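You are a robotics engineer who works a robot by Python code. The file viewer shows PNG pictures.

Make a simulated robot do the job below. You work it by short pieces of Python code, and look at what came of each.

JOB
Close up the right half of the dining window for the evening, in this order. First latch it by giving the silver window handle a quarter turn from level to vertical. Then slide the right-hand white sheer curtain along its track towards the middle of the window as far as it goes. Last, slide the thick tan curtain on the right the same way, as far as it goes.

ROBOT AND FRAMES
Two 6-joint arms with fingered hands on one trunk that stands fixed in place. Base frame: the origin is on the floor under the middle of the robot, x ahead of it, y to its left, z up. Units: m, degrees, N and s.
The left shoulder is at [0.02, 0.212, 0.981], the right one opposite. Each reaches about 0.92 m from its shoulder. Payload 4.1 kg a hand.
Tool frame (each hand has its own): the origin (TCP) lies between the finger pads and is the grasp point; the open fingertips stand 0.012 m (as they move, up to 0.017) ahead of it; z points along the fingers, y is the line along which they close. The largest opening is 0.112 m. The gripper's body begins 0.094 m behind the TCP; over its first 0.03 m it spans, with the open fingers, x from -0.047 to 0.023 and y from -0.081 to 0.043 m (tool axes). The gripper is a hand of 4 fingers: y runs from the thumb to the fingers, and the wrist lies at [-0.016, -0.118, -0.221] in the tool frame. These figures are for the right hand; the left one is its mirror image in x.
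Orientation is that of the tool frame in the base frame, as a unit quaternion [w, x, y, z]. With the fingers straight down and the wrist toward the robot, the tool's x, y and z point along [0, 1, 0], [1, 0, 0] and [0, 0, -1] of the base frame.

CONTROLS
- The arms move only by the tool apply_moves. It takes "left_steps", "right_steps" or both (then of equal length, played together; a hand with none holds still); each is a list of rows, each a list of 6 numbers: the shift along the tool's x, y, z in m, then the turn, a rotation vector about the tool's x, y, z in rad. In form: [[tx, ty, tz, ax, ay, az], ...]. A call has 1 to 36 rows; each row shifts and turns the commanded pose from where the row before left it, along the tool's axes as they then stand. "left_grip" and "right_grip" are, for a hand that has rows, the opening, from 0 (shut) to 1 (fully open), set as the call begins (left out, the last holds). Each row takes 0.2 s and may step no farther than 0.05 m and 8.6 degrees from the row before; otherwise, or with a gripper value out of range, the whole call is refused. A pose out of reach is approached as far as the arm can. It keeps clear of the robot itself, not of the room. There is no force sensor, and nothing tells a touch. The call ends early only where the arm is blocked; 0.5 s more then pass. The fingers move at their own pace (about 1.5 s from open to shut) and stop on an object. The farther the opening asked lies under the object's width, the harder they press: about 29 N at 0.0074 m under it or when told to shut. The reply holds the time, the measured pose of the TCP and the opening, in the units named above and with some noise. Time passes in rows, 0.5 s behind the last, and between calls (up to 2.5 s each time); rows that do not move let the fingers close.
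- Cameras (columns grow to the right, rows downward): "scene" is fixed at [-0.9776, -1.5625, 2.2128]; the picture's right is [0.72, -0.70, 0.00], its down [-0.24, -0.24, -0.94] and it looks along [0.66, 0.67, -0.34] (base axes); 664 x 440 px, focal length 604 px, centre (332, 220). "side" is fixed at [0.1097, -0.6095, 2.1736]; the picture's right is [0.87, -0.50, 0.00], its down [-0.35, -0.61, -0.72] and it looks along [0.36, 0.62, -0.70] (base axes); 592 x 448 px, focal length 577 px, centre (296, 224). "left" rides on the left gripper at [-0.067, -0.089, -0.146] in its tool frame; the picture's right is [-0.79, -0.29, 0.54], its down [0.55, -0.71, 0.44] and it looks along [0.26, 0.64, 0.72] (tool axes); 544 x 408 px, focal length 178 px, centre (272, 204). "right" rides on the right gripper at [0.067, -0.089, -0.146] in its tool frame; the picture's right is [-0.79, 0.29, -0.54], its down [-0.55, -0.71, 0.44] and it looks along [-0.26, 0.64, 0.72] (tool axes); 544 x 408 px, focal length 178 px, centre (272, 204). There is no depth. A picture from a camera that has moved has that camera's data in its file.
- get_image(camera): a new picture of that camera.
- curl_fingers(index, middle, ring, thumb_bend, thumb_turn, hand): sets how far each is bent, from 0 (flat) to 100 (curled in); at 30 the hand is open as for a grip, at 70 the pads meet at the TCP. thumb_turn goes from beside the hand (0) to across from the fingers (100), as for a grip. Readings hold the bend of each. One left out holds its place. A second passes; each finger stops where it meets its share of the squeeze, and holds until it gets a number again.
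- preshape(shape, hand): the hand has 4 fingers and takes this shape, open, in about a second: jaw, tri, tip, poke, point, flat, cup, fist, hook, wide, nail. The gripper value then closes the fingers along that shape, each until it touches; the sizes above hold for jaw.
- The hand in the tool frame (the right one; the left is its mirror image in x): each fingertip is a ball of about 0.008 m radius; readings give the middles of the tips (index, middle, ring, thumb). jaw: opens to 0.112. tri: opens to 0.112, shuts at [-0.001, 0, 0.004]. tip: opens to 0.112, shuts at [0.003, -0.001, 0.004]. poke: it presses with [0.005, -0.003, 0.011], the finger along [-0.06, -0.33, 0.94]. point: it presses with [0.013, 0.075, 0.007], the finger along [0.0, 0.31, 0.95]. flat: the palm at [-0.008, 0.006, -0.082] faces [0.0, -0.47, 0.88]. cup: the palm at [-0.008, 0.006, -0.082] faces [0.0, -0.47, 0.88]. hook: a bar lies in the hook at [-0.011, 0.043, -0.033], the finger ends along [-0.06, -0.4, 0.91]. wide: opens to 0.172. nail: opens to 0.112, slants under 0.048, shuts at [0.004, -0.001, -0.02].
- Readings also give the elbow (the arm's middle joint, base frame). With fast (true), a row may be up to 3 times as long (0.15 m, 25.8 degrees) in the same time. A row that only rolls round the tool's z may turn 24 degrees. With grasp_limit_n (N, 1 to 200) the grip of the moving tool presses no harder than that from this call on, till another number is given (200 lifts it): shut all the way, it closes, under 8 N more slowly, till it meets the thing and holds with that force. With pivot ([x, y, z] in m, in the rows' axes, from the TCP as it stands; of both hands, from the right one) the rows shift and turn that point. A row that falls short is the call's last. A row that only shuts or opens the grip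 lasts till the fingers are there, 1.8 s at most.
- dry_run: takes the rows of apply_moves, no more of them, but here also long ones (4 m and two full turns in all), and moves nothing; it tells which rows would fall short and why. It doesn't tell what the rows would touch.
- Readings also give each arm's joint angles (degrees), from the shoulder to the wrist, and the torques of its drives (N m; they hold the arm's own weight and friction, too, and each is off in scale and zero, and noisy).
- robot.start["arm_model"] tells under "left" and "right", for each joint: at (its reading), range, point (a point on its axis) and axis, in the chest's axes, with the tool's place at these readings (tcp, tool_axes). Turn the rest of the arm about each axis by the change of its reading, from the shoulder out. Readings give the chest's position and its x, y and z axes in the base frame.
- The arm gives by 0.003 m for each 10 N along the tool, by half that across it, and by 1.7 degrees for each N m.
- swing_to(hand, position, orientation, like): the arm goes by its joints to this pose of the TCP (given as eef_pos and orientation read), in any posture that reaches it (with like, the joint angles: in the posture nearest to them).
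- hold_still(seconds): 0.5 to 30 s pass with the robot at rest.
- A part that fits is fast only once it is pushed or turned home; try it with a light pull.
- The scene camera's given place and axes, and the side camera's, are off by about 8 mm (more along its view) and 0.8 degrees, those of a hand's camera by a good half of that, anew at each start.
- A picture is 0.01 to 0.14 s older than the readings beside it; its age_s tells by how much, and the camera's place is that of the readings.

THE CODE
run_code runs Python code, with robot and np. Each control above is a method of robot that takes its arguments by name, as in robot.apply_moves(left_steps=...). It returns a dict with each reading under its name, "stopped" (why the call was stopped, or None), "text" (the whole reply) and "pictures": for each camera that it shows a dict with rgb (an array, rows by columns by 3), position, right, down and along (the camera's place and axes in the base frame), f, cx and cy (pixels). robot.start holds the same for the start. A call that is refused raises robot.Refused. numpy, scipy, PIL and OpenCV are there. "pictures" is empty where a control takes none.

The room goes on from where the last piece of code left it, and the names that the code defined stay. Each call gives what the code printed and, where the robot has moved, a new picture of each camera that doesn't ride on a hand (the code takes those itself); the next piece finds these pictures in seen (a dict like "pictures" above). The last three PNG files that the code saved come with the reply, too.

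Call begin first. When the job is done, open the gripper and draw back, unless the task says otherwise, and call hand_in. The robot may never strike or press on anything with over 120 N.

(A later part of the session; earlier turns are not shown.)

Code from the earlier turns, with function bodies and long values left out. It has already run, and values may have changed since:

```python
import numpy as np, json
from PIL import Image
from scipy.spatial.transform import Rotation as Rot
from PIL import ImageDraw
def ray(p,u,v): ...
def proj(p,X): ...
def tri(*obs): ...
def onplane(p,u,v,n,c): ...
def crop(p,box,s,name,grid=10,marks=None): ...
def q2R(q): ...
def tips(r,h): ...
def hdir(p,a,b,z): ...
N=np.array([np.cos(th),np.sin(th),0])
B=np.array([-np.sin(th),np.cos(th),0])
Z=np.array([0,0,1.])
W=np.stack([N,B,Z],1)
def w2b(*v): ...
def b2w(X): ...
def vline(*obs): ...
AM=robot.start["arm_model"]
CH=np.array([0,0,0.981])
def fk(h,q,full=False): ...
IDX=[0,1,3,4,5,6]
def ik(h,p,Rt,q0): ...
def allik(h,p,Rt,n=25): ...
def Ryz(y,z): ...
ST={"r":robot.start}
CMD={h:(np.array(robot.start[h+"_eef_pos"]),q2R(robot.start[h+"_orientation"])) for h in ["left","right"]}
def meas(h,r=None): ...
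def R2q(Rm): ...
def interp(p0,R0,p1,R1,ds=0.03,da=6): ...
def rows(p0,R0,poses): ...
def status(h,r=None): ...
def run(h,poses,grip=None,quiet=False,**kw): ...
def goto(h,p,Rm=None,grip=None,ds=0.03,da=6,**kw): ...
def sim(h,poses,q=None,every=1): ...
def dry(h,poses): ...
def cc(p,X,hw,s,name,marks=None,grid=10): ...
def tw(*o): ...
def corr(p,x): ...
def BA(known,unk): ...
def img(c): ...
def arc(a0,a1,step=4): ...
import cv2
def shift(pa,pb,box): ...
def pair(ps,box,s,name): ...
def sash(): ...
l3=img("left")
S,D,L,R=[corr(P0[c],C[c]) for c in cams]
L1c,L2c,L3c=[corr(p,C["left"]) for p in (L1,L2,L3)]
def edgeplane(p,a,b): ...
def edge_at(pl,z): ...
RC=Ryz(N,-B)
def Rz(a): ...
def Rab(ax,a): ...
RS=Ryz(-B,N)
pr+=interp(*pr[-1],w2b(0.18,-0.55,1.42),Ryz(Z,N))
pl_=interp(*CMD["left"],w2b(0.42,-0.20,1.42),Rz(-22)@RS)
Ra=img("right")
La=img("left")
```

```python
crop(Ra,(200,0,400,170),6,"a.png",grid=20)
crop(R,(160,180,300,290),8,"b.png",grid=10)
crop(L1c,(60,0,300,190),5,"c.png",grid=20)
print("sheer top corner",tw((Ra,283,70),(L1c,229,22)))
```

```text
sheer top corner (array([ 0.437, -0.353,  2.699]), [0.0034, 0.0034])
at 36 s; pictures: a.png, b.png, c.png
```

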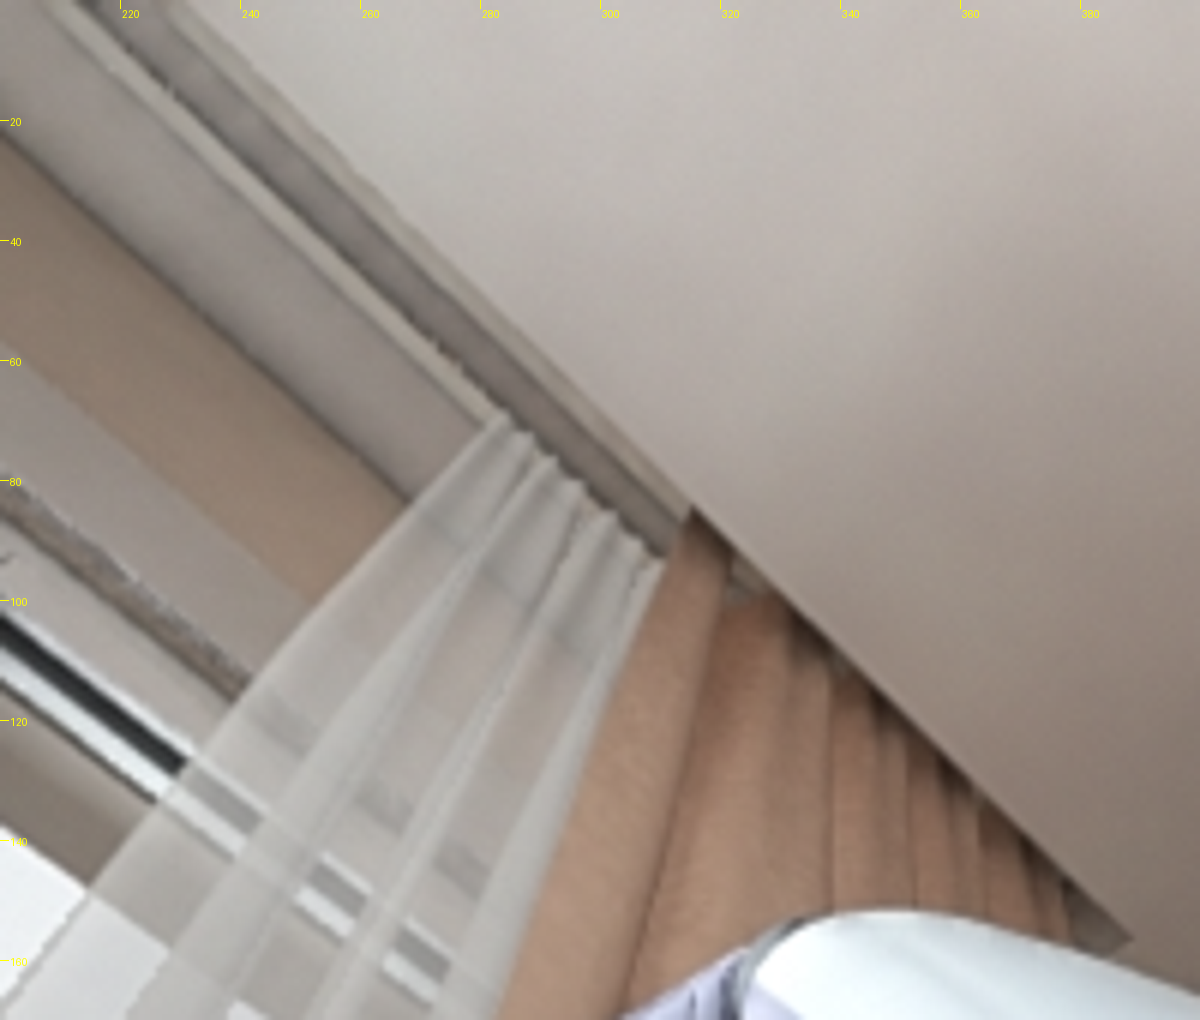

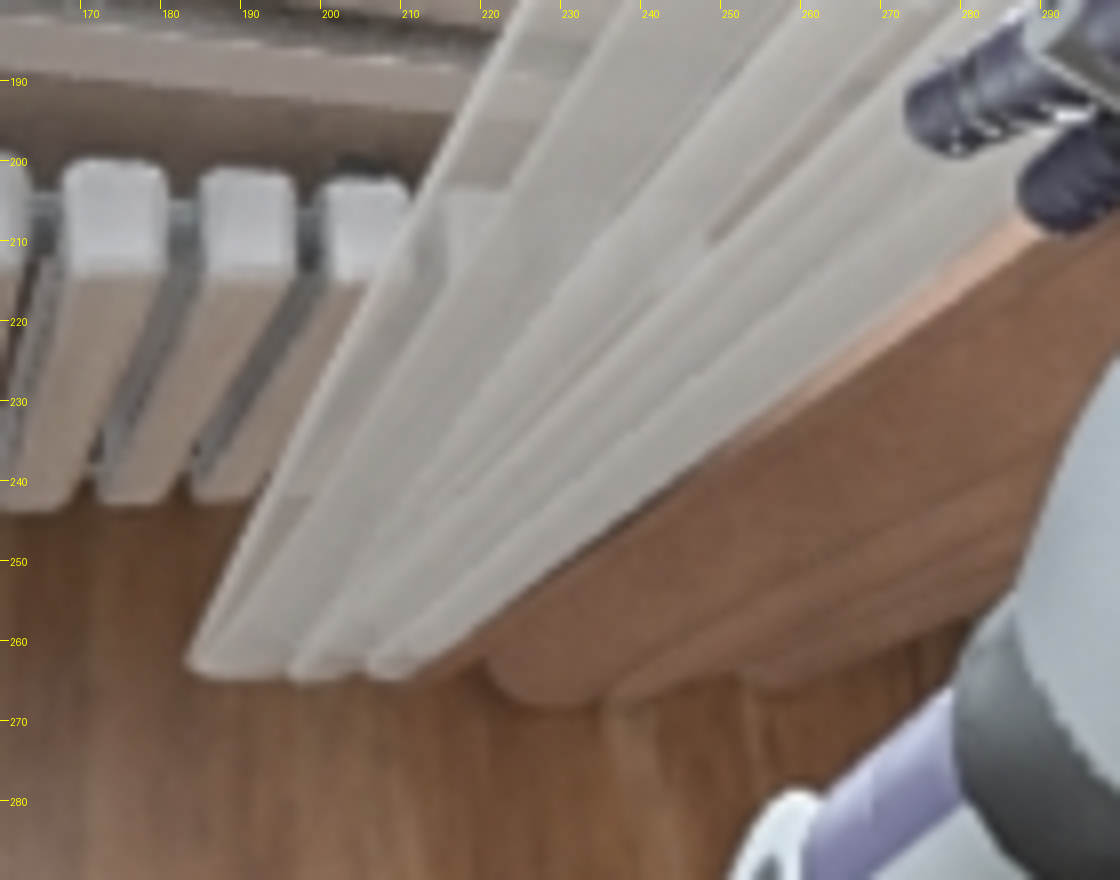

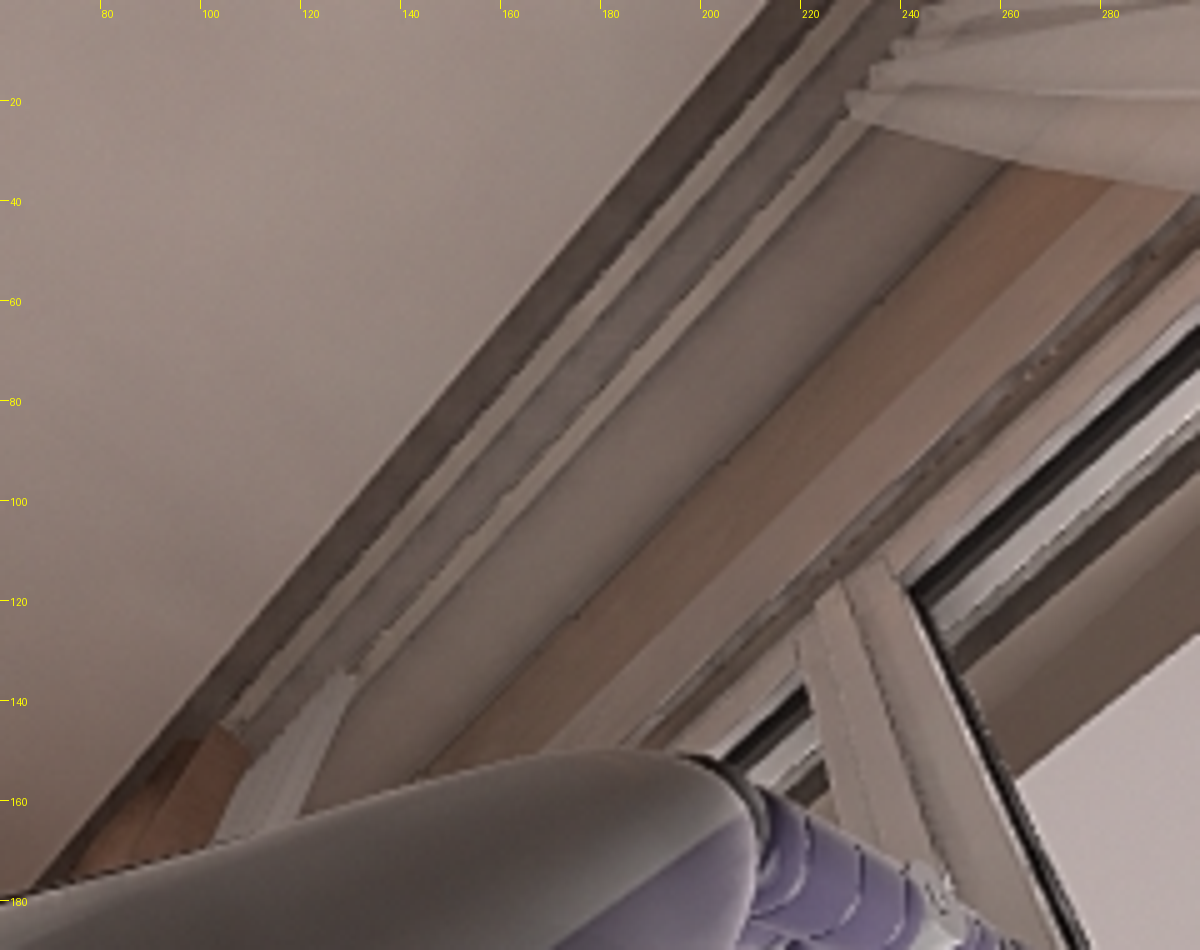

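```python
def rect(p,axis,val,ur,zr,res=0.001):
    us=np.arange(ur[0],ur[1],res*np.sign(ur[1]-ur[0]));zs=np.arange(zr[1],zr[0],-res)
    U,ZZ=np.meshgrid(us,zs)
    Xw=np.stack([np.full_like(U,val),U,ZZ],-1) if axis=="a" else np.stack([U,np.full_like(U,val),ZZ],-1)
    d=Xw@W.T-p["position"];z=d@p["along"];z=np.where(z>0.01,z,np.nan)
    mx=(p["cx"]+p["f"]*(d@p["right"])/z-0.5);my=(p["cy"]+p["f"]*(d@p["down"])/z-0.5)
    im=cv2.remap(np.ascontiguousarray(p["rgb"]),np.nan_to_num(mx,nan=-9).astype(np.float32),np.nan_to_num(my,nan=-9).astype(np.float32),cv2.INTER_CUBIC)
    im=Image.fromarray(im);dr=ImageDraw.Draw(im)
    st=0.05
    for u in np.arange(np.ceil(min(ur)/st)*st,max(ur),st):
        x=abs(u-ur[0])/res;dr.line([(x,0),(x,10)],fill=(255,255,0));dr.text((x+2,10),f"{u:.2f}",fill=(255,255,0))
    dr.text((2,25),str(b2w(p["position"])),fill=(255,0,0))
    return im
def stack(ims,name,horiz=False):
    if horiz:
        o=Image.new("RGB",(sum(i.width+4 for i in ims),max(i.height for i in ims)));x=0
        for i in ims:o.paste(i,(x,0));x+=i.width+4
    else:
        o=Image.new("RGB",(max(i.width for i in ims),sum(i.height+4 for i in ims)));y=0
        for i in ims:o.paste(i,(0,y));y+=i.height+4
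    o.save(name)
Sa=img("scene");Da=img("side")
from PIL import ImageOps
stack([rect(p,"a",0.42,(-0.3,-0.9),(1.30,1.42),0.0005) for p in (S,D,Ra,R)],"a.png")
stack([rect(p,"b",-0.43,(0.55,0.2),(1.28,1.42),0.0005) for p in (La,l3,L,R)],"b.png")
```

```text
at 36 s; pictures: a.png, b.png
```

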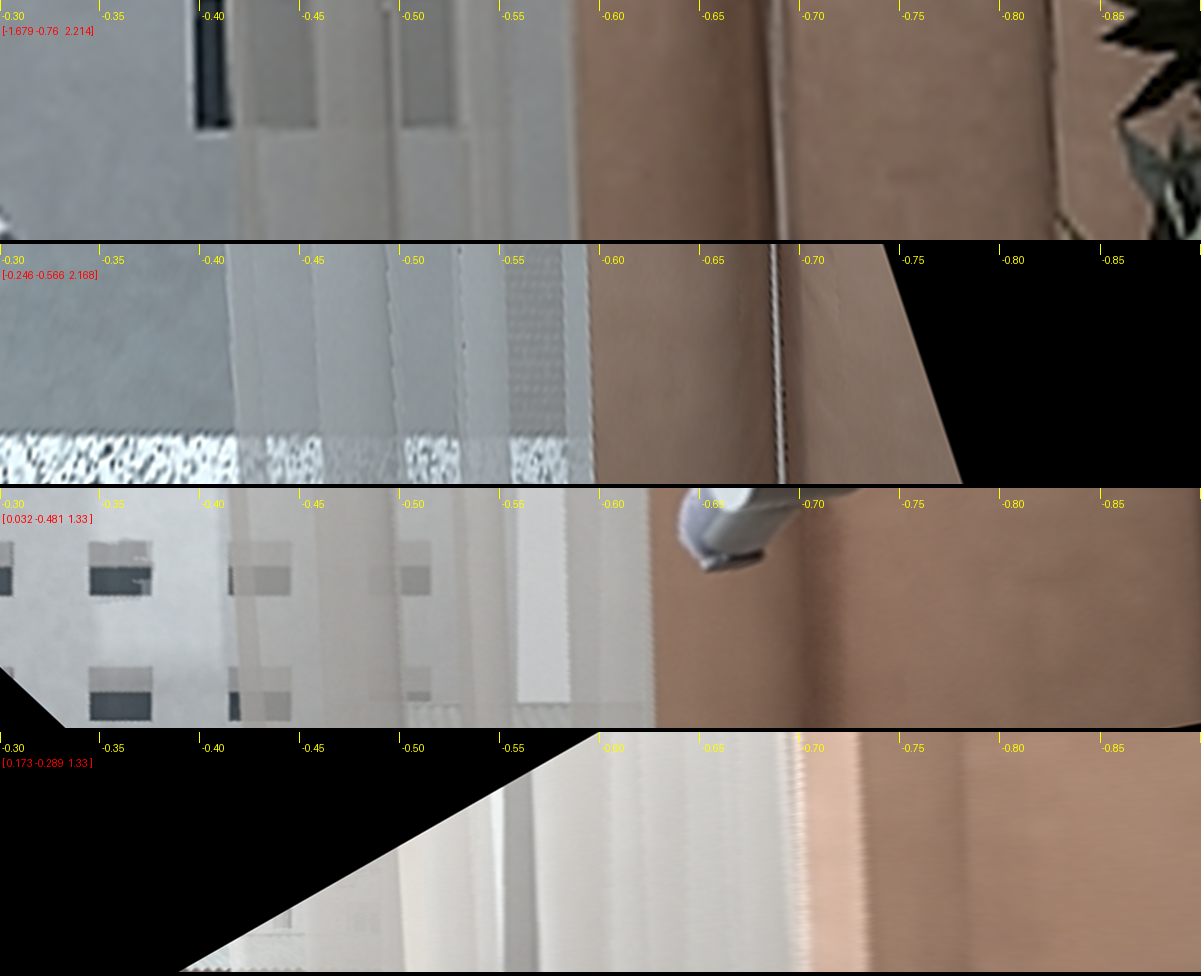

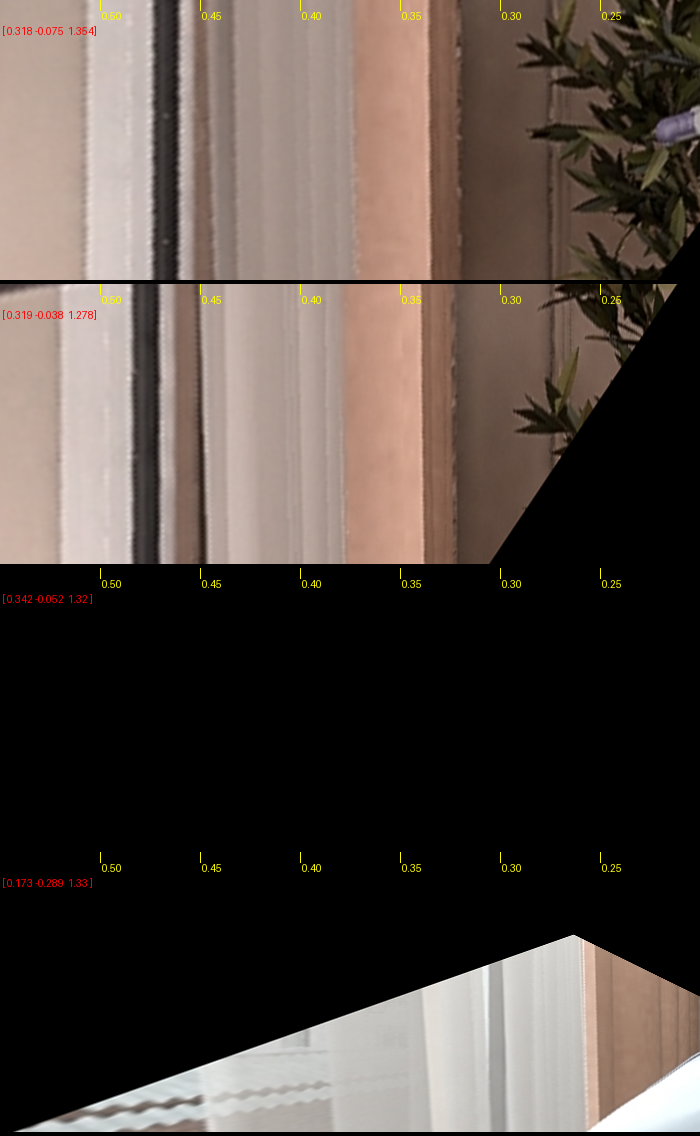

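```python
import time,itertools
def jac(h,q):
    m=AM[h];Rm=np.eye(3);t=np.zeros(3);axs=[];pts=[]
    for i in IDX:
        ax=np.array(m["axis"][i]);ax=ax/np.linalg.norm(ax);pt=np.array(m["point"][i])
        axs.append(Rm@ax);pts.append(Rm@pt+t+CH)
        a=np.radians(q[i]-m["at"][i]);K=np.array([[0,-ax[2],ax[1]],[ax[2],0,-ax[0]],[-ax[1],ax[0],0]])
        Ri=np.eye(3)+np.sin(a)*K+(1-np.cos(a))*K@K
        t=t+Rm@(pt-Ri@pt);Rm=Rm@Ri
    p=Rm@np.array(m["tcp"])+t+CH;Ro=Rm@np.array(m["tool_axes"]).T
    axs=np.array(axs);pts=np.array(pts)
    return p,Ro,np.r_[np.cross(axs,p-pts).T,0.3*axs.T],pts
def fik(h,p,Rt,q0,it=25):
    rg=np.array(AM[h]["range"]);q=np.array(q0,float)
    for k in range(it):
        pp,RR,J,pts=jac(h,q);e=np.r_[p-pp,0.3*cv2.Rodrigues(Rt@RR.T)[0].ravel()]
        if np.linalg.norm(e)<2e-4:break
        dq=np.degrees(np.linalg.solve(J.T@J+1e-4*np.eye(6),J.T@e));dq*=min(1,35/np.abs(dq).max())
        q[IDX]+=dq;q=np.clip(q,rg[:,0],rg[:,1])
    return q,np.linalg.norm(e),np.linalg.svd(J,compute_uv=False)[-1],pts
def grR(sg,yaw,pitch):
    z=-B*np.cos(np.radians(yaw))+N*np.sin(np.radians(yaw));y=N*np.cos(np.radians(yaw))+B*np.sin(np.radians(yaw))
    z=z*np.cos(np.radians(pitch))+Z*np.sin(np.radians(pitch))
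    return Ryz(sg*y,z)
def search(a,bs,yaws,hs=("left","right"),zs=(1.05,1.25,1.45),pitches=(-40,-20,0,20,40)):
    out=[]
    for h in hs:
      rg=np.array(AM[h]["range"])
      seeds=[[-30,10,0,100,s4,s5,s6] for s4,s5,s6 in [(-100,60,0),(100,60,0),(0,-60,0),(0,60,100),(0,60,-100),(100,-60,100),(-100,-60,-100),(-100,-60,100),(100,-60,-100)]]
      for sg,yaw,pitch,z in itertools.product((1,-1),yaws,pitches,zs):
        Rt=grR(sg,yaw,pitch);sols=[]
        for s0 in seeds:
            q,e,_,_=fik(h,w2b(a,bs[0],z),Rt,s0)
            if e<1e-3 and not any(np.abs(q-o).max()<3 for o in sols):sols.append(q)
        for q0 in sols:
            q=q0;mm=999;sv=9;am=-9;last=None
            for b in bs:
                q,e,s_,pts=fik(h,w2b(a,b,z),Rt,q,10)
                if e>1e-3:break
                mm=min(mm,np.minimum(q-rg[:,0],rg[:,1]-q)[IDX].min());sv=min(sv,s_);am=max(am,(pts@N).max());last=b
            if last==bs[-1]:out.append((round(sv,3),round(mm),h,sg,yaw,pitch,z,round(am,2),q0.round(0),q.round(0)))
    return sorted(out,key=lambda o:-min(o[0]*300,o[1]))
t=time.time()
for o in search(0.425,np.arange(-0.46,0.0,0.05),(0,20,40))[:25]:print(*o)
print(time.time()-t)
```

```text
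0.084 25 left -1 20 0 1.05 0.46 [-17.  47.   0.  80.  95.  51. 141.] [ 35.  10.   0. 120.  64.  90. 131.]
0.104 25 right 1 20 0 1.05 0.3 [ -28.   32.    0.  121.   31.  -67. -123.] [ -80.   59.    0.   84.   82.  -84. -146.]
0.099 24 right 1 0 -20 1.05 0.35 [ -24.   31.    0.  121. -127.   63.   61.] [-79.  61.   0.  86. -76.  88.  51.]
0.075 29 right 1 0 -40 1.05 0.35 [ -24.   26.    0.  114. -108.   43.   53.] [-77.  53.   0.  87. -67.  77.  55.]
0.083 22 left -1 40 40 1.45 0.4 [-39.  36.   0.  75. -39. -42. -89.] [  9. -20.   0. 125. -73. -79. -56.]
0.071 24 left 1 20 40 1.45 0.31 [-53.  51.   0.  44.  48. -59.  32.] [-49. -23.   0. 123.  44. -60.  40.]
0.069 21 left -1 0 -20 1.05 0.54 [ -14.   53.    0.   73. -117.  -64.  -12.] [  37.   11.    0.  119. -143.  -93.  -41.]
0.069 23 left -1 40 20 1.25 0.38 [-26.  35.   0.  84. 129.  41. 109.] [ 32. -15.   0. 122.  90.  89. 139.]
0.063 24 right 1 20 -20 1.05 0.3 [ -27.   24.    0.  110.   52.  -38. -135.] [ -77.   52.    0.   81.   95.  -73. -148.]
0.061 39 left 1 20 20 1.45 0.3 [-53.  45.   0.  41.  74. -50.  -2.] [-46. -28.   0. 108.  77. -42.  -6.]
0.066 18 left -1 20 0 1.25 0.46 [-26.  34.   0.  88. -85. -44. -33.] [  35.  -10.    0.  123. -114.  -97.  -33.]
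0.067 18 right 1 20 20 1.45 0.3 [ -26.   14.    0.   91. -146.   34.   23.] [ -78.   46.    0.   64. -110.   78.   -8.]
0.059 21 left -1 20 -40 1.05 0.48 [ -20.   47.    0.   74. -132.  -46.   24.] [  32.   -2.    0.  125. -142.  -75.  -14.]
0.058 40 right 1 20 -40 1.25 0.31 [-33.  18.   0.  83. -53.  40. -20.] [-79.  43.   0.  66. -61.  75.  16.]
0.057 51 right 1 40 -40 1.25 0.29 [-27.  17.   0.  73. -15.  40. -67.] [-76.  31.   0.  83. -59.  54.   7.]
0.086 17 left -1 0 0 1.05 0.54 [-12.  54.   0.  85. -97. -69. -45.] [  42.   18.    0.  124. -138.  -98.  -63.]
0.092 17 right 1 0 -20 1.05 0.35 [ -32.   33.    0.   97.   72.  -57. -144.] [ -76.   64.    0.   57.  102.  -92. -155.]
0.122 17 right 1 40 40 1.25 0.28 [ -16.   22.    0.  123.  -19.  -78. -124.] [ -78.   43.    0.  107.   39.  -87. -155.]
0.054 38 right 1 20 -20 1.25 0.3 [ -28.   13.    0.  105. -107.   31.   20.] [-80.  43.   0.  80. -80.  76.  22.]
0.105 16 right 1 0 0 1.05 0.35 [ -22.   39.    0.  124. -140.   84.   60.] [-78.  68.   0.  87. -87.  99.  46.]
0.081 16 right 1 20 0 1.25 0.3 [ -22.   14.    0.  115. -148.   43.   45.] [-80.  44.   0.  92. -98.  82.  27.]
0.053 25 left 1 0 -40 1.25 0.35 [-49.  38.   0.  67. -60.  48. 121.] [-35. -28.   0. 122. -44.  44.  95.]
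0.053 22 left -1 40 -20 1.25 0.39 [ -42.   34.    0.   63.   15.   26. -109.] [   3.  -21.    0.  100.   48.   66. -150.]
0.053 23 left -1 40 40 1.45 0.4 [-31.  38.   0.  51. 112.  35. 126.] [ 18. -17.   0.  99. 102.  81. 149.]
0.053 24 right 1 40 -20 1.05 0.27 [ -20.   19.    0.  120.    8.  -26. -103.] [ -76.   41.    0.  100.   82.  -54. -140.]
34.616485834121704
at 36 s; pictures: none, as the robot has not moved
```

```python
for uv in [(113,10),(125,150),(140,280),(158,420)]:print("Lsheer",b2w(onplane(S,*uv,N,0.42)))
for uv in [(65,10),(85,200),(115,430)]:print("Ltan",b2w(onplane(S,*uv,N,0.35)))
print("head",tw((S,220,233),(D,33,315)), "mast",tw((S,208,290),(D,25,405)))
def arm(h,q):
    p,Ro,pts=fk(h,q,True);m=[-0.067 if h=="left" else 0.067,-0.089,-0.146]
    al=Ro@np.array([0.26 if h=="left" else -0.26,0.64,0.72])
    print(np.array(q).round(0),"tcp",b2w(p),"z",b2w(Ro[:,2]).round(2),"y",b2w(Ro[:,1]).round(2),"elb",b2w(pts[3]),"wr",b2w(pts[5]),"cam",b2w(p+Ro@m),"look",b2w(al).round(2))
arm("left",ST["r"]["left_joint angles"])
for q in [[-40,-40,0,108,-100,23,-3],[-20,-40,0,108,-100,23,-3],[0,-50,0,120,-100,23,-3],[-30,-60,0,110,-100,23,-3],[0,-60,0,110,-100,23,-3],[20,-50,0,120,-100,23,-3]]:arm("left",q)
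for b in [-0.46,-0.3,-0.1,0.0]:
    q,e,_,_=fik("right",w2b(0.425,b,1.28),grR(1,25,-15),[-28,13,0,105,-107,31,20]);print(e.round(4),end=" ");arm("right",q)
```

```text
Lsheer [0.42  0.521 2.197]
Lsheer [0.42  0.537 1.677]
Lsheer [0.42  0.537 1.115]
Lsheer [0.42  0.527 0.404]
Ltan [0.35  0.669 2.197]
Ltan [0.35  0.696 1.482]
Ltan [0.35  0.709 0.37 ]
head (array([ 0.027, -0.014,  1.519]), [0.0025, 0.0025]) mast (array([-0.035,  0.015,  1.343]), [0.0003, 0.0003])
[ -47.   -4.    0.  108. -100.   23.   -3.] tcp [ 0.418 -0.201  1.42 ] z [ 0.93 -0.37 -0.  ] y [-0.37 -0.93 -0.  ] elb [0.206 0.266 1.334] wr [ 0.257 -0.009  1.437] cam [ 0.316 -0.064  1.353] look [ 0.43 -0.86  0.26]
[ -40  -40    0  108 -100   23   -3] tcp [0.424 0.174 1.551] z [ 0.98 -0.06  0.2 ] y [-0.15 -0.85  0.51] elb [0.128 0.45  1.224] wr [0.223 0.296 1.46 ] cam [0.304 0.222 1.42 ] look [ 0.57 -0.45  0.69]
[ -20  -40    0  108 -100   23   -3] tcp [0.466 0.239 1.522] z [0.96 0.25 0.11] y [ 0.18 -0.88  0.45] elb [0.065 0.42  1.246] wr [0.229 0.294 1.46 ] cam [0.324 0.253 1.407] look [ 0.75 -0.27  0.6 ]
[   0  -50    0  120 -100   23   -3] tcp [0.437 0.323 1.443] z [0.84 0.53 0.03] y [ 0.5  -0.8   0.33] elb [-0.033  0.387  1.232] wr [0.189 0.304 1.412] cam [0.283 0.299 1.345] look [ 0.87 -0.06  0.48]
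[ -30  -60    0  110 -100   23   -3] tcp [0.36  0.386 1.525] z [0.94 0.24 0.23] y [ 0.01 -0.71  0.7 ] elb [0.035 0.492 1.133] wr [0.144 0.429 1.403] cam [0.243 0.371 1.384] look [ 0.6  -0.11  0.79]
[   0  -60    0  110 -100   23   -3] tcp [0.319 0.435 1.518] z [0.75 0.65 0.14] y [ 0.46 -0.66  0.6 ] elb [-0.078  0.396  1.185] wr [0.091 0.376 1.429] cam [0.201 0.374 1.391] look [0.71 0.14 0.69]
[  20  -50    0  120 -100   23   -3] tcp [0.419 0.391 1.426] z [ 0.63  0.78 -0.  ] y [ 0.76 -0.61  0.22] elb [-0.067  0.308  1.263] wr [0.188 0.293 1.416] cam [0.272 0.322 1.341] look [0.89 0.2  0.39]
0.0 [ -26.   11.    0.  104. -113.   25.   20.] tcp [ 0.425 -0.46   1.28 ] z [ 0.41 -0.88 -0.26] y [ 0.91  0.42 -0.  ] elb [-0.067 -0.306  1.334] wr [ 0.229 -0.32   1.353] cam [ 0.277 -0.354  1.253] look [ 0.9  -0.42  0.06]
0.0 [ -49.   14.    0.  110. -104.   47.   22.] tcp [ 0.425 -0.3    1.28 ] z [ 0.41 -0.88 -0.26] y [0.91 0.42 0.  ] elb [-0.051 -0.26   1.345] wr [ 0.229 -0.16   1.353] cam [ 0.277 -0.194  1.253] look [ 0.9  -0.42  0.06]
0.0 [-73.  29.   0.  96. -90.  67.  22.] tcp [ 0.425 -0.1    1.28 ] z [ 0.41 -0.88 -0.26] y [0.91 0.42 0.  ] elb [ 0.001 -0.15   1.339] wr [0.229 0.04  1.353] cam [0.277 0.006 1.253] look [ 0.9  -0.42  0.06]
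0.0 [-81.  41.   0.  80. -84.  74.  18.] tcp [ 0.425 -0.     1.28 ] z [ 0.41 -0.88 -0.26] y [0.91 0.42 0.  ] elb [ 0.026 -0.073  1.314] wr [0.229 0.14  1.353] cam [0.277 0.106 1.253] look [ 0.9  -0.42  0.06]
at 36 s; pictures: none, as the robot has not moved
```

```python
def sim(h,poses,q=None,every=1):
    q=np.array(ST["r"][h+"_joint angles"] if q is None else q,float)
    for i,(p,Rm) in enumerate(poses):
        q,e,sv,pts=fik(h,p,Rm,q)
        if i%every==0 or i==len(poses)-1 or e>1e-3:print(i,b2w(p),q.round(0),round(e,4),"sv",round(sv,3),"elb",b2w(pts[2]),"wr",b2w(pts[4]))
    return q
pl_=interp(*CMD["left"],w2b(0.36,0.0,1.47),Rz(-22)@RS,0.04)
pl_+=interp(*pl_[-1],w2b(0.24,0.30,1.46),Rz(-22)@RS,0.04)
sim("left",pl_,every=2);dry("left",pl_)
RG=grR(1,25,-15)
print([q.round(0) for q in allik("right",w2b(0.39,-0.34,1.30),RG,12)])
pr=interp(*CMD["right"],w2b(0.22,-0.42,1.35),Ryz(N+0.3*Z,-Z+0.5*N-0.3*B))
pr+=interp(*pr[-1],w2b(0.33,-0.33,1.30),RG)
sim("right",pr,every=2)
```

```text
0 [ 0.41  -0.167  1.428] [-50.  -9.   0. 110. -93.  25. -11.] 0.0001 sv 0.043 elb [0.201 0.294 1.325] wr [0.249 0.026 1.445]
2 [ 0.39  -0.1    1.445] [-58. -17.   0. 110. -80.  35. -25.] 0.0 sv 0.059 elb [0.204 0.343 1.303] wr [0.229 0.092 1.461]
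4 [ 0.37  -0.033  1.462] [-71. -24.   0. 108. -73.  49. -34.] 0.0001 sv 0.082 elb [0.227 0.376 1.276] wr [0.209 0.159 1.478]
6 [0.347 0.033 1.469] [-93. -30.   0. 106. -76.  72. -35.] 0.0002 sv 0.078 elb [0.285 0.378 1.249] wr [0.186 0.226 1.485]
8 [0.32  0.1   1.467] [-129.  -31.    0.  104.  -87.  110.  -33.] 0.0224 sv 0.064 elb [0.349 0.304 1.254] wr [0.16  0.288 1.484]
9 [0.307 0.133 1.466] [-129.  -30.    0.  103.  -94.  115.  -35.] 0.0708 sv 0.069 elb [0.342 0.303 1.26 ] wr [0.152 0.295 1.49 ]
10 [0.293 0.167 1.464] [-129.  -28.    0.  100. -101.  115.  -40.] 0.1061 sv 0.078 elb [0.33  0.301 1.269] wr [0.14  0.3   1.497]
11 [0.28  0.2   1.463] [-129.  -25.    0.   97. -107.  115.  -48.] 0.1479 sv 0.088 elb [0.314 0.298 1.28 ] wr [0.122 0.304 1.507]
12 [0.267 0.233 1.462] [-129.  -21.    0.   93. -112.  115.  -56.] 0.1903 sv 0.098 elb [0.295 0.294 1.293] wr [0.102 0.306 1.518]
13 [0.253 0.267 1.461] [-129.  -17.    0.   88. -117.  115.  -63.] 0.2316 sv 0.104 elb [0.274 0.29  1.305] wr [0.081 0.306 1.529]
14 [0.24 0.3  1.46] [-129.  -13.    0.   83. -123.  115.  -71.] 0.2714 sv 0.101 elb [0.251 0.284 1.316] wr [0.058 0.306 1.54 ]
left hand would fall short: row 9, 10, 11, 12, 13, 14, 15 (row 9: joint 1 at its end (1 is at the shoulder); short by 0.004 m and 0.0 degrees; another posture of the arm reaches the last pose)
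left fingertips at the last pose, as now bent (base frame): [[0.045, 0.345, 1.45], [0.045, 0.345, 1.471], [0.042, 0.343, 1.492], [0.029, 0.421, 1.46]]
[array([ -46.,    7.,    0.,  112., -101.,   43.,   16.]), array([-45.,   9.,   0.,  85., 105., -44., 161.])]
0 [ 0.184 -0.538  1.414] [  34.   -5.    0.   83.  106.   72. -102.] 0.0 sv 0.106 elb [-0.17  -0.297  1.332] wr [-0.049 -0.552  1.319]
2 [ 0.191 -0.514  1.401] [ 26. -10.   0.  81.  90.  61. -94.] 0.0 sv 0.09 elb [-0.185 -0.272  1.335] wr [-0.056 -0.522  1.355]
4 [ 0.198 -0.491  1.388] [ 12. -13.   0.  80.  65.  49. -79.] 0.0001 sv 0.063 elb [-0.206 -0.259  1.333] wr [-0.053 -0.489  1.392]
6 [ 0.205 -0.467  1.375] [ -9. -15.   0.  82.  26.  39. -52.] 0.0 sv 0.043 elb [-0.228 -0.266  1.324] wr [-0.04  -0.455  1.429]
8 [ 0.213 -0.444  1.363] [-26. -15.   0.  86.  -9.  41. -22.] 0.0 sv 0.051 elb [-0.229 -0.284  1.319] wr [-0.016 -0.42   1.464]
10 [ 0.22 -0.42  1.35] [-37. -11.   0.  84. -27.  54.  -8.] 0.0001 sv 0.07 elb [-0.205 -0.295  1.324] wr [ 0.017 -0.384  1.494]
12 [ 0.24  -0.404  1.341] [-43. -11.   0.  93. -40.  50.  -3.] 0.0 sv 0.073 elb [-0.205 -0.298  1.323] wr [ 0.04  -0.344  1.481]
14 [ 0.26  -0.387  1.332] [-47. -10.   0. 101. -54.  47.   2.] 0.0 sv 0.075 elb [-0.199 -0.299  1.324] wr [ 0.062 -0.305  1.464]
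16 [ 0.28  -0.371  1.323] [-49.  -8.   0. 108. -67.  46.   6.] 0.0 sv 0.076 elb [-0.189 -0.298  1.327] wr [ 0.084 -0.268  1.442]
18 [ 0.3   -0.354  1.314] [-50.  -6.   0. 113. -80.  45.  11.] 0.0 sv 0.076 elb [-0.174 -0.295  1.332] wr [ 0.105 -0.234  1.417]
20 [ 0.32  -0.338  1.304] [-51.  -3.   0. 118. -92.  47.  14.] 0.0 sv 0.078 elb [-0.156 -0.29   1.337] wr [ 0.125 -0.204  1.388]
21 [ 0.33 -0.33  1.3 ] [-51.  -1.   0. 120. -98.  48.  15.] 0.0 sv 0.079 elb [-0.145 -0.287  1.339] wr [ 0.134 -0.19   1.373]
at 36 s; pictures: scene, side
```

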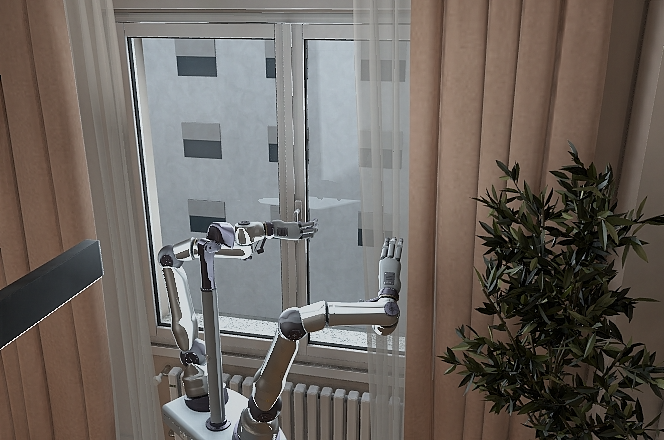

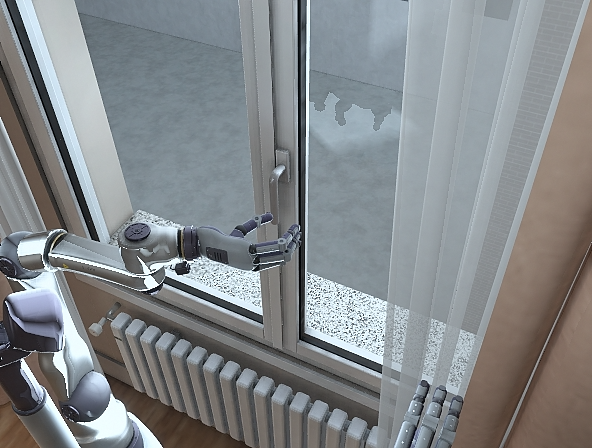

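```python
def jpath(h,q1,q0=None,n=None):
    q0=np.array(ST["r"][h+"_joint angles"] if q0 is None else q0,float);q1=np.array(q1,float)
    n=n or int(np.ceil(np.abs(q1-q0).max()/3))
    while True:
        ps=[fk(h,q0+(q1-q0)*k/n) for k in range(1,n+1)]
        rr=np.array(rows(*fk(h,q0),ps))
        if np.linalg.norm(rr[:,:3],axis=1).max()<0.04 and np.degrees(np.linalg.norm(rr[:,3:],axis=1).max())<7:return ps
        n+=2
for q in [[-40,-68,0,110,-60,35,-20],[-40,-68,0,110,-30,35,-50],[-40,-68,0,110,-30,55,-20],[-45,-70,0,105,0,45,-50],[-45,-70,0,105,-40,45,0],[-45,-70,0,105,-20,50,20],[-50,-65,0,105,-10,40,-10]]:arm("left",q)
```

```text
[-40 -68   0 110 -60  35 -20] tcp [0.395 0.38  1.411] z [ 0.98 -0.16 -0.09] y [-0.02 -0.56  0.83] elb [0.066 0.522 1.071] wr [0.183 0.495 1.342] cam [0.241 0.398 1.313] look [ 0.74 -0.26  0.61]
[-40 -68   0 110 -30  35 -50] tcp [0.379 0.308 1.386] z [ 0.93 -0.37 -0.05] y [-0.23 -0.67  0.7 ] elb [0.066 0.522 1.071] wr [0.207 0.48  1.325] cam [0.245 0.379 1.283] look [ 0.59 -0.53  0.6 ]
[-40 -68   0 110 -30  55 -20] tcp [0.368 0.289 1.295] z [ 0.7  -0.49 -0.53] y [ 0.16 -0.61  0.78] elb [0.066 0.522 1.071] wr [0.207 0.48  1.325] cam [0.205 0.373 1.279] look [ 0.78 -0.58  0.21]
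[-45 -70   0 105   0  45 -50] tcp [0.301 0.256 1.365] z [ 0.58 -0.8  -0.13] y [-0.36 -0.4   0.84] elb [0.09  0.53  1.051] wr [0.226 0.488 1.303] cam [0.199 0.379 1.274] look [ 0.38 -0.72  0.58]
[-45 -70   0 105 -40  45   0] tcp [0.376 0.341 1.37 ] z [ 0.7  -0.65 -0.29] y [ 0.19 -0.22  0.96] elb [0.09  0.53  1.051] wr [0.209 0.523 1.32 ] cam [0.211 0.407 1.324] look [ 0.8  -0.42  0.42]
[-45 -70   0 105 -20  50  20] tcp [0.317 0.279 1.353] z [ 0.23 -0.93 -0.3 ] y [ 0.5  -0.15  0.85] elb [0.09  0.53  1.051] wr [0.221 0.507 1.311] cam [0.183 0.405 1.35 ] look [ 0.7  -0.67  0.22]
[-50 -65   0 105 -10  40 -10] tcp [0.31  0.228 1.394] z [ 0.3  -0.93 -0.23] y [ 0.06 -0.22  0.97] elb [0.126 0.527 1.075] wr [0.252 0.464 1.33 ] cam [0.197 0.362 1.34 ] look [ 0.5  -0.73  0.46]
at 36 s; pictures: none, as the robot has not moved
```

```python
qp=[-35,-76,0,100,5,55,-50]
arm("left",qp)
pl_=jpath("left",qp);sim("left",pl_,every=3);dry("left",pl_)
```

```text
[-35 -76   0 100   5  55 -50] tcp [0.261 0.315 1.341] z [ 0.64 -0.75 -0.16] y [-0.27 -0.42  0.87] elb [0.022 0.519 1.029] wr [0.163 0.538 1.282] cam [0.143 0.427 1.255] look [ 0.47 -0.68  0.56]
0 [ 0.428 -0.179  1.427] [-47.  -6.   0. 108. -97.  24.  -5.] 0.0 sv 0.041 elb [0.204 0.278 1.331] wr [0.261 0.009 1.444]
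3 [ 0.45  -0.114  1.443] [-46. -12.   0. 107. -89.  27.  -9.] 0.0 sv 0.045 elb [0.195 0.314 1.319] wr [0.272 0.063 1.459]
6 [ 0.465 -0.05   1.45 ] [-45. -18.   0. 107. -80.  29. -12.] 0.0 sv 0.051 elb [0.184 0.348 1.304] wr [0.278 0.118 1.468]
9 [0.472 0.012 1.448] [-44. -24.   0. 106. -71.  32. -16.] 0.0 sv 0.056 elb [0.172 0.38  1.285] wr [0.281 0.174 1.47 ]
12 [0.471 0.068 1.44 ] [-43. -30.   0. 105. -62.  35. -20.] 0.0 sv 0.055 elb [0.158 0.409 1.264] wr [0.28  0.229 1.465]
15 [0.464 0.118 1.427] [-42. -36.   0. 105. -54.  37. -24.] 0.0 sv 0.04 elb [0.142 0.435 1.24 ] wr [0.276 0.282 1.455]
18 [0.449 0.162 1.412] [-41. -42.   0. 104. -45.  40. -28.] 0.0 sv 0.018 elb [0.126 0.459 1.213] wr [0.267 0.333 1.44 ]
21 [0.428 0.199 1.397] [-40. -48.   0. 103. -37.  43. -31.] 0.0002 sv 0.007 elb [0.111 0.48  1.183] wr [0.255 0.38  1.419]
24 [0.402 0.23  1.381] [-39. -54.   0. 103. -27.  45. -36.] 0.0 sv 0.033 elb [0.089 0.494 1.153] wr [0.24  0.423 1.395]
27 [0.37  0.257 1.368] [-38. -60.   0. 102. -18.  48. -40.] 0.0 sv 0.063 elb [0.071 0.506 1.121] wr [0.222 0.461 1.367]
30 [0.333 0.28  1.357] [-37. -66.   0. 101. -10.  51. -44.] 0.0 sv 0.095 elb [0.052 0.515 1.087] wr [0.202 0.494 1.337]
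33 [0.291 0.301 1.347] [-36. -72.   0. 100.  -1.  53. -47.] 0.0 sv 0.121 elb [0.034 0.519 1.053] wr [0.179 0.522 1.304]
35 [0.261 0.315 1.341] [-35. -76.   0. 100.   5.  55. -50.] 0.0 sv 0.126 elb [0.022 0.519 1.029] wr [0.163 0.538 1.282]
every row is in reach
left fingertips at the last pose, as now bent (base frame): [[0.043, 0.376, 1.368], [0.05, 0.394, 1.378], [0.054, 0.411, 1.39], [0.046, 0.424, 1.306]]
at 36 s; pictures: scene, side
```

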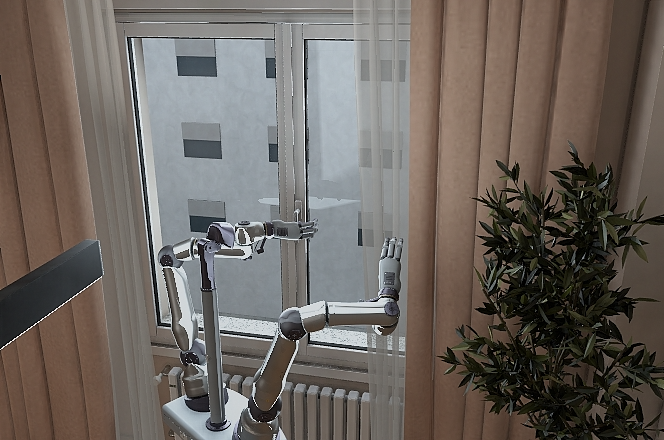

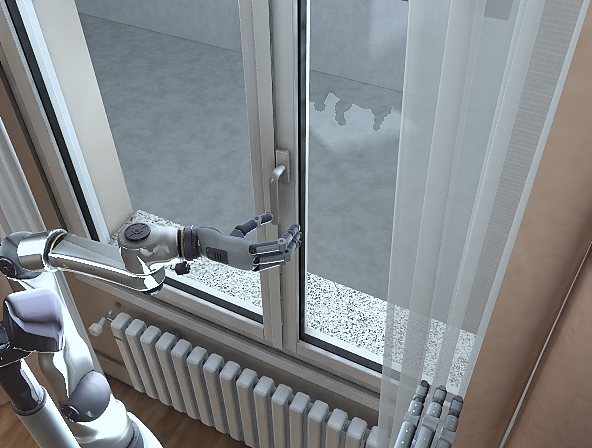

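```python
p1=jpath("left",[-52,-34,0,108,-60,38,-22]);sim("left",p1,every=3)
run("left",p1)
def swing(h,q):
    p,Rm=fk(h,q)
    r=robot.swing_to(hand=h,position=[float(x) for x in p],orientation=R2q(Rm),like=[float(x) for x in q]);ST["r"]=r;CMD[h]=(p,Rm);status(h);return r
swing("left",[-44,-55,0,104,-28,46,-36])
swing("left",qp)
Lp=img("left");crop(Lp,(0,0,544,408),2,"a.png",grid=20)
```

```text
0 [ 0.422 -0.18   1.428] [-47.  -7.   0. 108. -98.  24.  -5.] 0.0 sv 0.041 elb [0.204 0.279 1.331] wr [0.257 0.009 1.444]
3 [ 0.431 -0.12   1.446] [-48. -13.   0. 108. -89.  27.  -9.] 0.0 sv 0.046 elb [0.196 0.317 1.317] wr [0.259 0.063 1.459]
6 [ 0.437 -0.061  1.452] [-49. -19.   0. 108. -80.  31. -13.] 0.0 sv 0.053 elb [0.19  0.354 1.299] wr [0.261 0.118 1.467]
9 [ 0.438 -0.006  1.449] [-51. -26.   0. 108. -72.  34. -17.] 0.0 sv 0.059 elb [0.184 0.388 1.277] wr [0.263 0.173 1.467]
12 [0.435 0.043 1.437] [-52. -32.   0. 108. -63.  37. -21.] 0.0 sv 0.057 elb [0.179 0.42  1.251] wr [0.264 0.226 1.46 ]
13 [0.433 0.058 1.432] [-52. -34.   0. 108. -60.  38. -22.] 0.0 sv 0.051 elb [0.178 0.43  1.242] wr [0.265 0.244 1.456]
left t 38.8 w [0.432 0.057 1.433] err(w) [-0.001 -0.002  0.001] rot err [ 0.4 -0.1  0.2] open 0.0604 q [-52.8, -33.8, 0.0, 108.0, -60.9, 38.9, -21.4] tq [-0.17, 7.77, 0.32, -5.12, -1.14, -0.98, 0.19] stopped None
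left t 40.2 w [0.396 0.216 1.376] err(w) [-0.    -0.    -0.001] rot err [ 0.1 -0.3 -0.1] open 0.0604 q [-43.8, -55.1, 0.0, 104.1, -27.8, 45.8, -36.4] tq [2.55, 13.38, 0.31, -3.27, -0.63, -1.35, 0.18] stopped None
Traceback (most recent call last):
  File "code31", line 8, in <module>
    swing("left",qp)
    ~~~~~^^^^^^^^^^^
  File "code31", line 6, in swing
    r=robot.swing_to(hand=h,position=[float(x) for x in p],orientation=R2q(Rm),like=[float(x) for x in q]);ST["r"]=r;CMD[h]=(p,Rm);status(h);return r
Refused: it found no way there; nothing moved
at 40 s; pictures: scene, side
```

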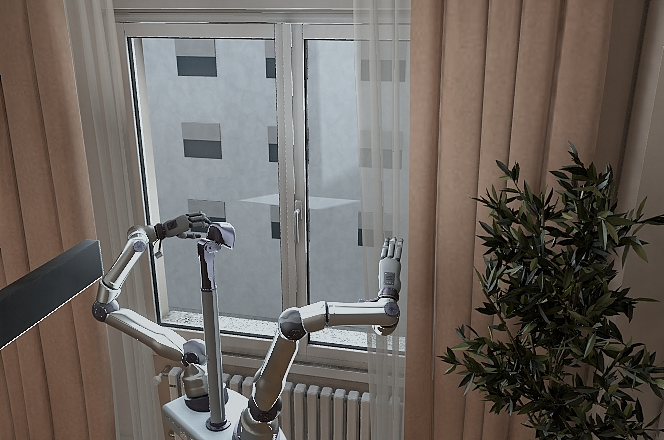

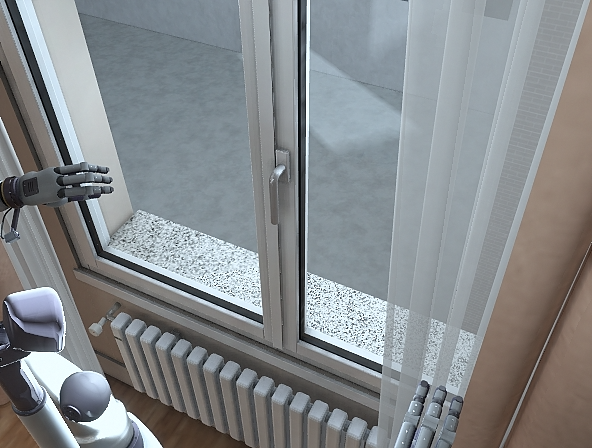

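```python
p1=jpath("left",[-35,-73,0,100,2,54,-48]);sim("left",p1,every=3)
r=robot.dry_run(left_steps=rows(*CMD["left"],p1));print(r["text"])
if "every row" in r["text"]:run("left",p1)
Lp=img("left");crop(Lp,(0,0,544,408),2,"a.png",grid=20)
pr=interp(*CMD["right"],w2b(0.22,-0.42,1.35),Ryz(N+0.3*Z,-Z+0.5*N-0.3*B))
pr+=interp(*pr[-1],w2b(0.33,-0.33,1.30),RG)
pr+=interp(*pr[-1],w2b(0.395,-0.35,1.30),RG)
dry("right",pr)
```

```text
0 [0.387 0.227 1.372] [-43. -57.   0. 104. -25.  47. -38.] 0.0 sv 0.044 elb [0.103 0.506 1.132] wr [0.244 0.433 1.379]
3 [0.357 0.256 1.361] [-40. -62.   0. 102. -16.  49. -41.] 0.0 sv 0.072 elb [0.079 0.514 1.105] wr [0.225 0.469 1.354]
6 [0.321 0.281 1.352] [-38. -68.   0. 101.  -7.  52. -45.] 0.0 sv 0.103 elb [0.054 0.518 1.077] wr [0.201 0.5   1.327]
9 [0.279 0.303 1.346] [-35. -73.   0. 100.   2.  54. -48.] 0.0 sv 0.123 elb [0.029 0.518 1.048] wr [0.173 0.526 1.299]
every row is in reach
left fingertips at the last pose, as now bent (base frame): [[0.067, 0.378, 1.373], [0.074, 0.396, 1.383], [0.078, 0.413, 1.394], [0.066, 0.426, 1.311]]
left t 42.6 w [0.279 0.304 1.347] err(w) [0.    0.    0.001] rot err [-0.   0.2  0.1] open 0.0604 q [-34.9, -72.9, 0.0, 100.0, 2.0, 53.9, -47.8] tq [3.51, 16.74, 0.35, -1.91, 0.1, -1.09, 0.17] stopped None
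every row is in reach
right fingertips at the last pose, as now bent (base frame): [[0.555, -0.019, 1.287], [0.561, -0.021, 1.309], [0.563, -0.023, 1.332], [0.49, -0.128, 1.299]]
at 43 s; pictures: scene, side, a.png
```

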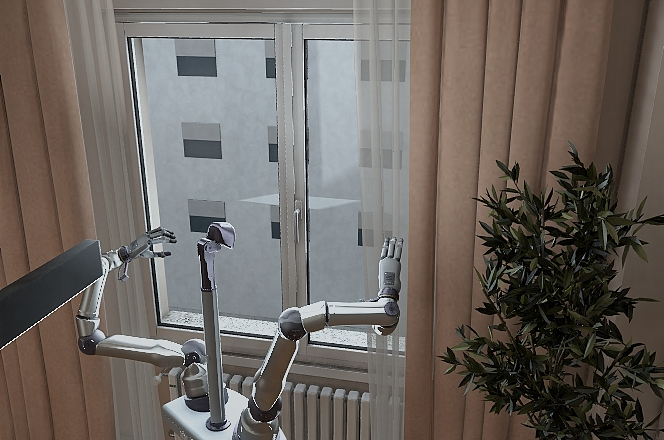

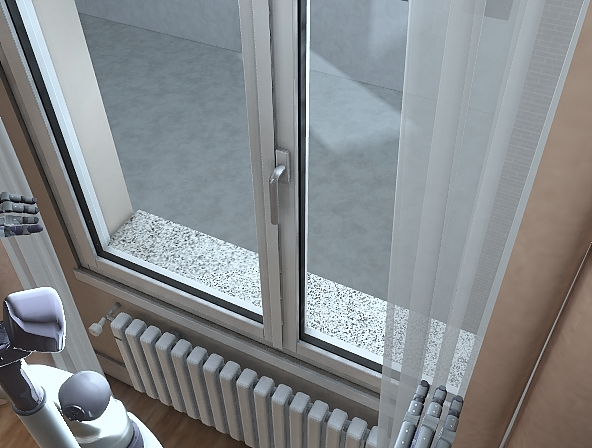

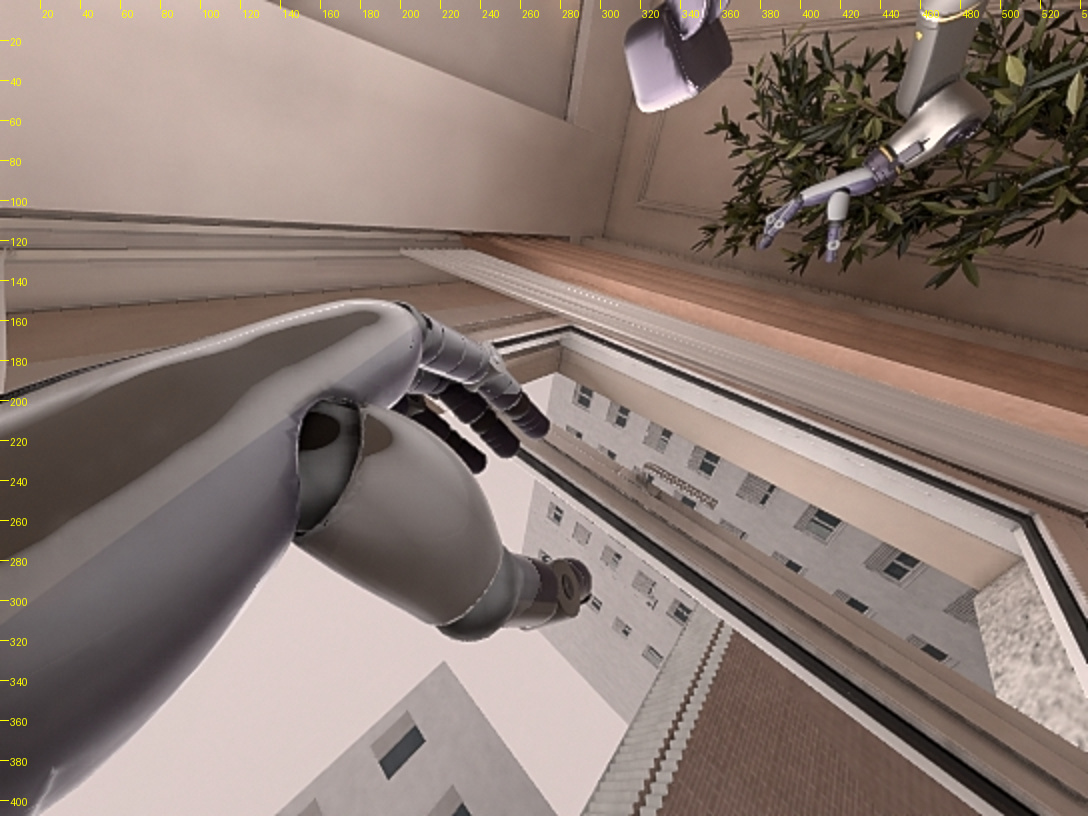

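```python
S_0=img("scene");D_0=img("side");L_0=Lp
run("right",pr)
Rb=img("right");Db=img("side");Lb=img("left");rb=ST["r"]
ed=[w2b(0.425,-0.42,z) for z in (1.2,1.3,1.4)]+[w2b(0.445,-0.43,z) for z in (1.25,1.35)]
crop(Rb,(0,0,544,408),2,"a.png",grid=20,marks=tips(rb,"right")+ed)
crop(Db,(280,200,500,420),4,"b.png",grid=20,marks=tips(rb,"right")+ed)
crop(Lb,(330,80,520,260),5,"c.png",grid=20,marks=tips(rb,"right")+ed)
```

```text
right t 47.9 w [ 0.395 -0.35   1.299] err(w) [-0.    -0.    -0.001] rot err [-0.1 -0.1 -0. ] open 0.1116 q [-44.2, 7.6, 0.0, 110.7, -101.9, 41.9, 16.2] tq [-2.69, -6.87, -0.16, -5.83, -0.86, 0.05, 0.15] stopped None
at 48 s; pictures: scene, side, a.png, b.png, c.png
```

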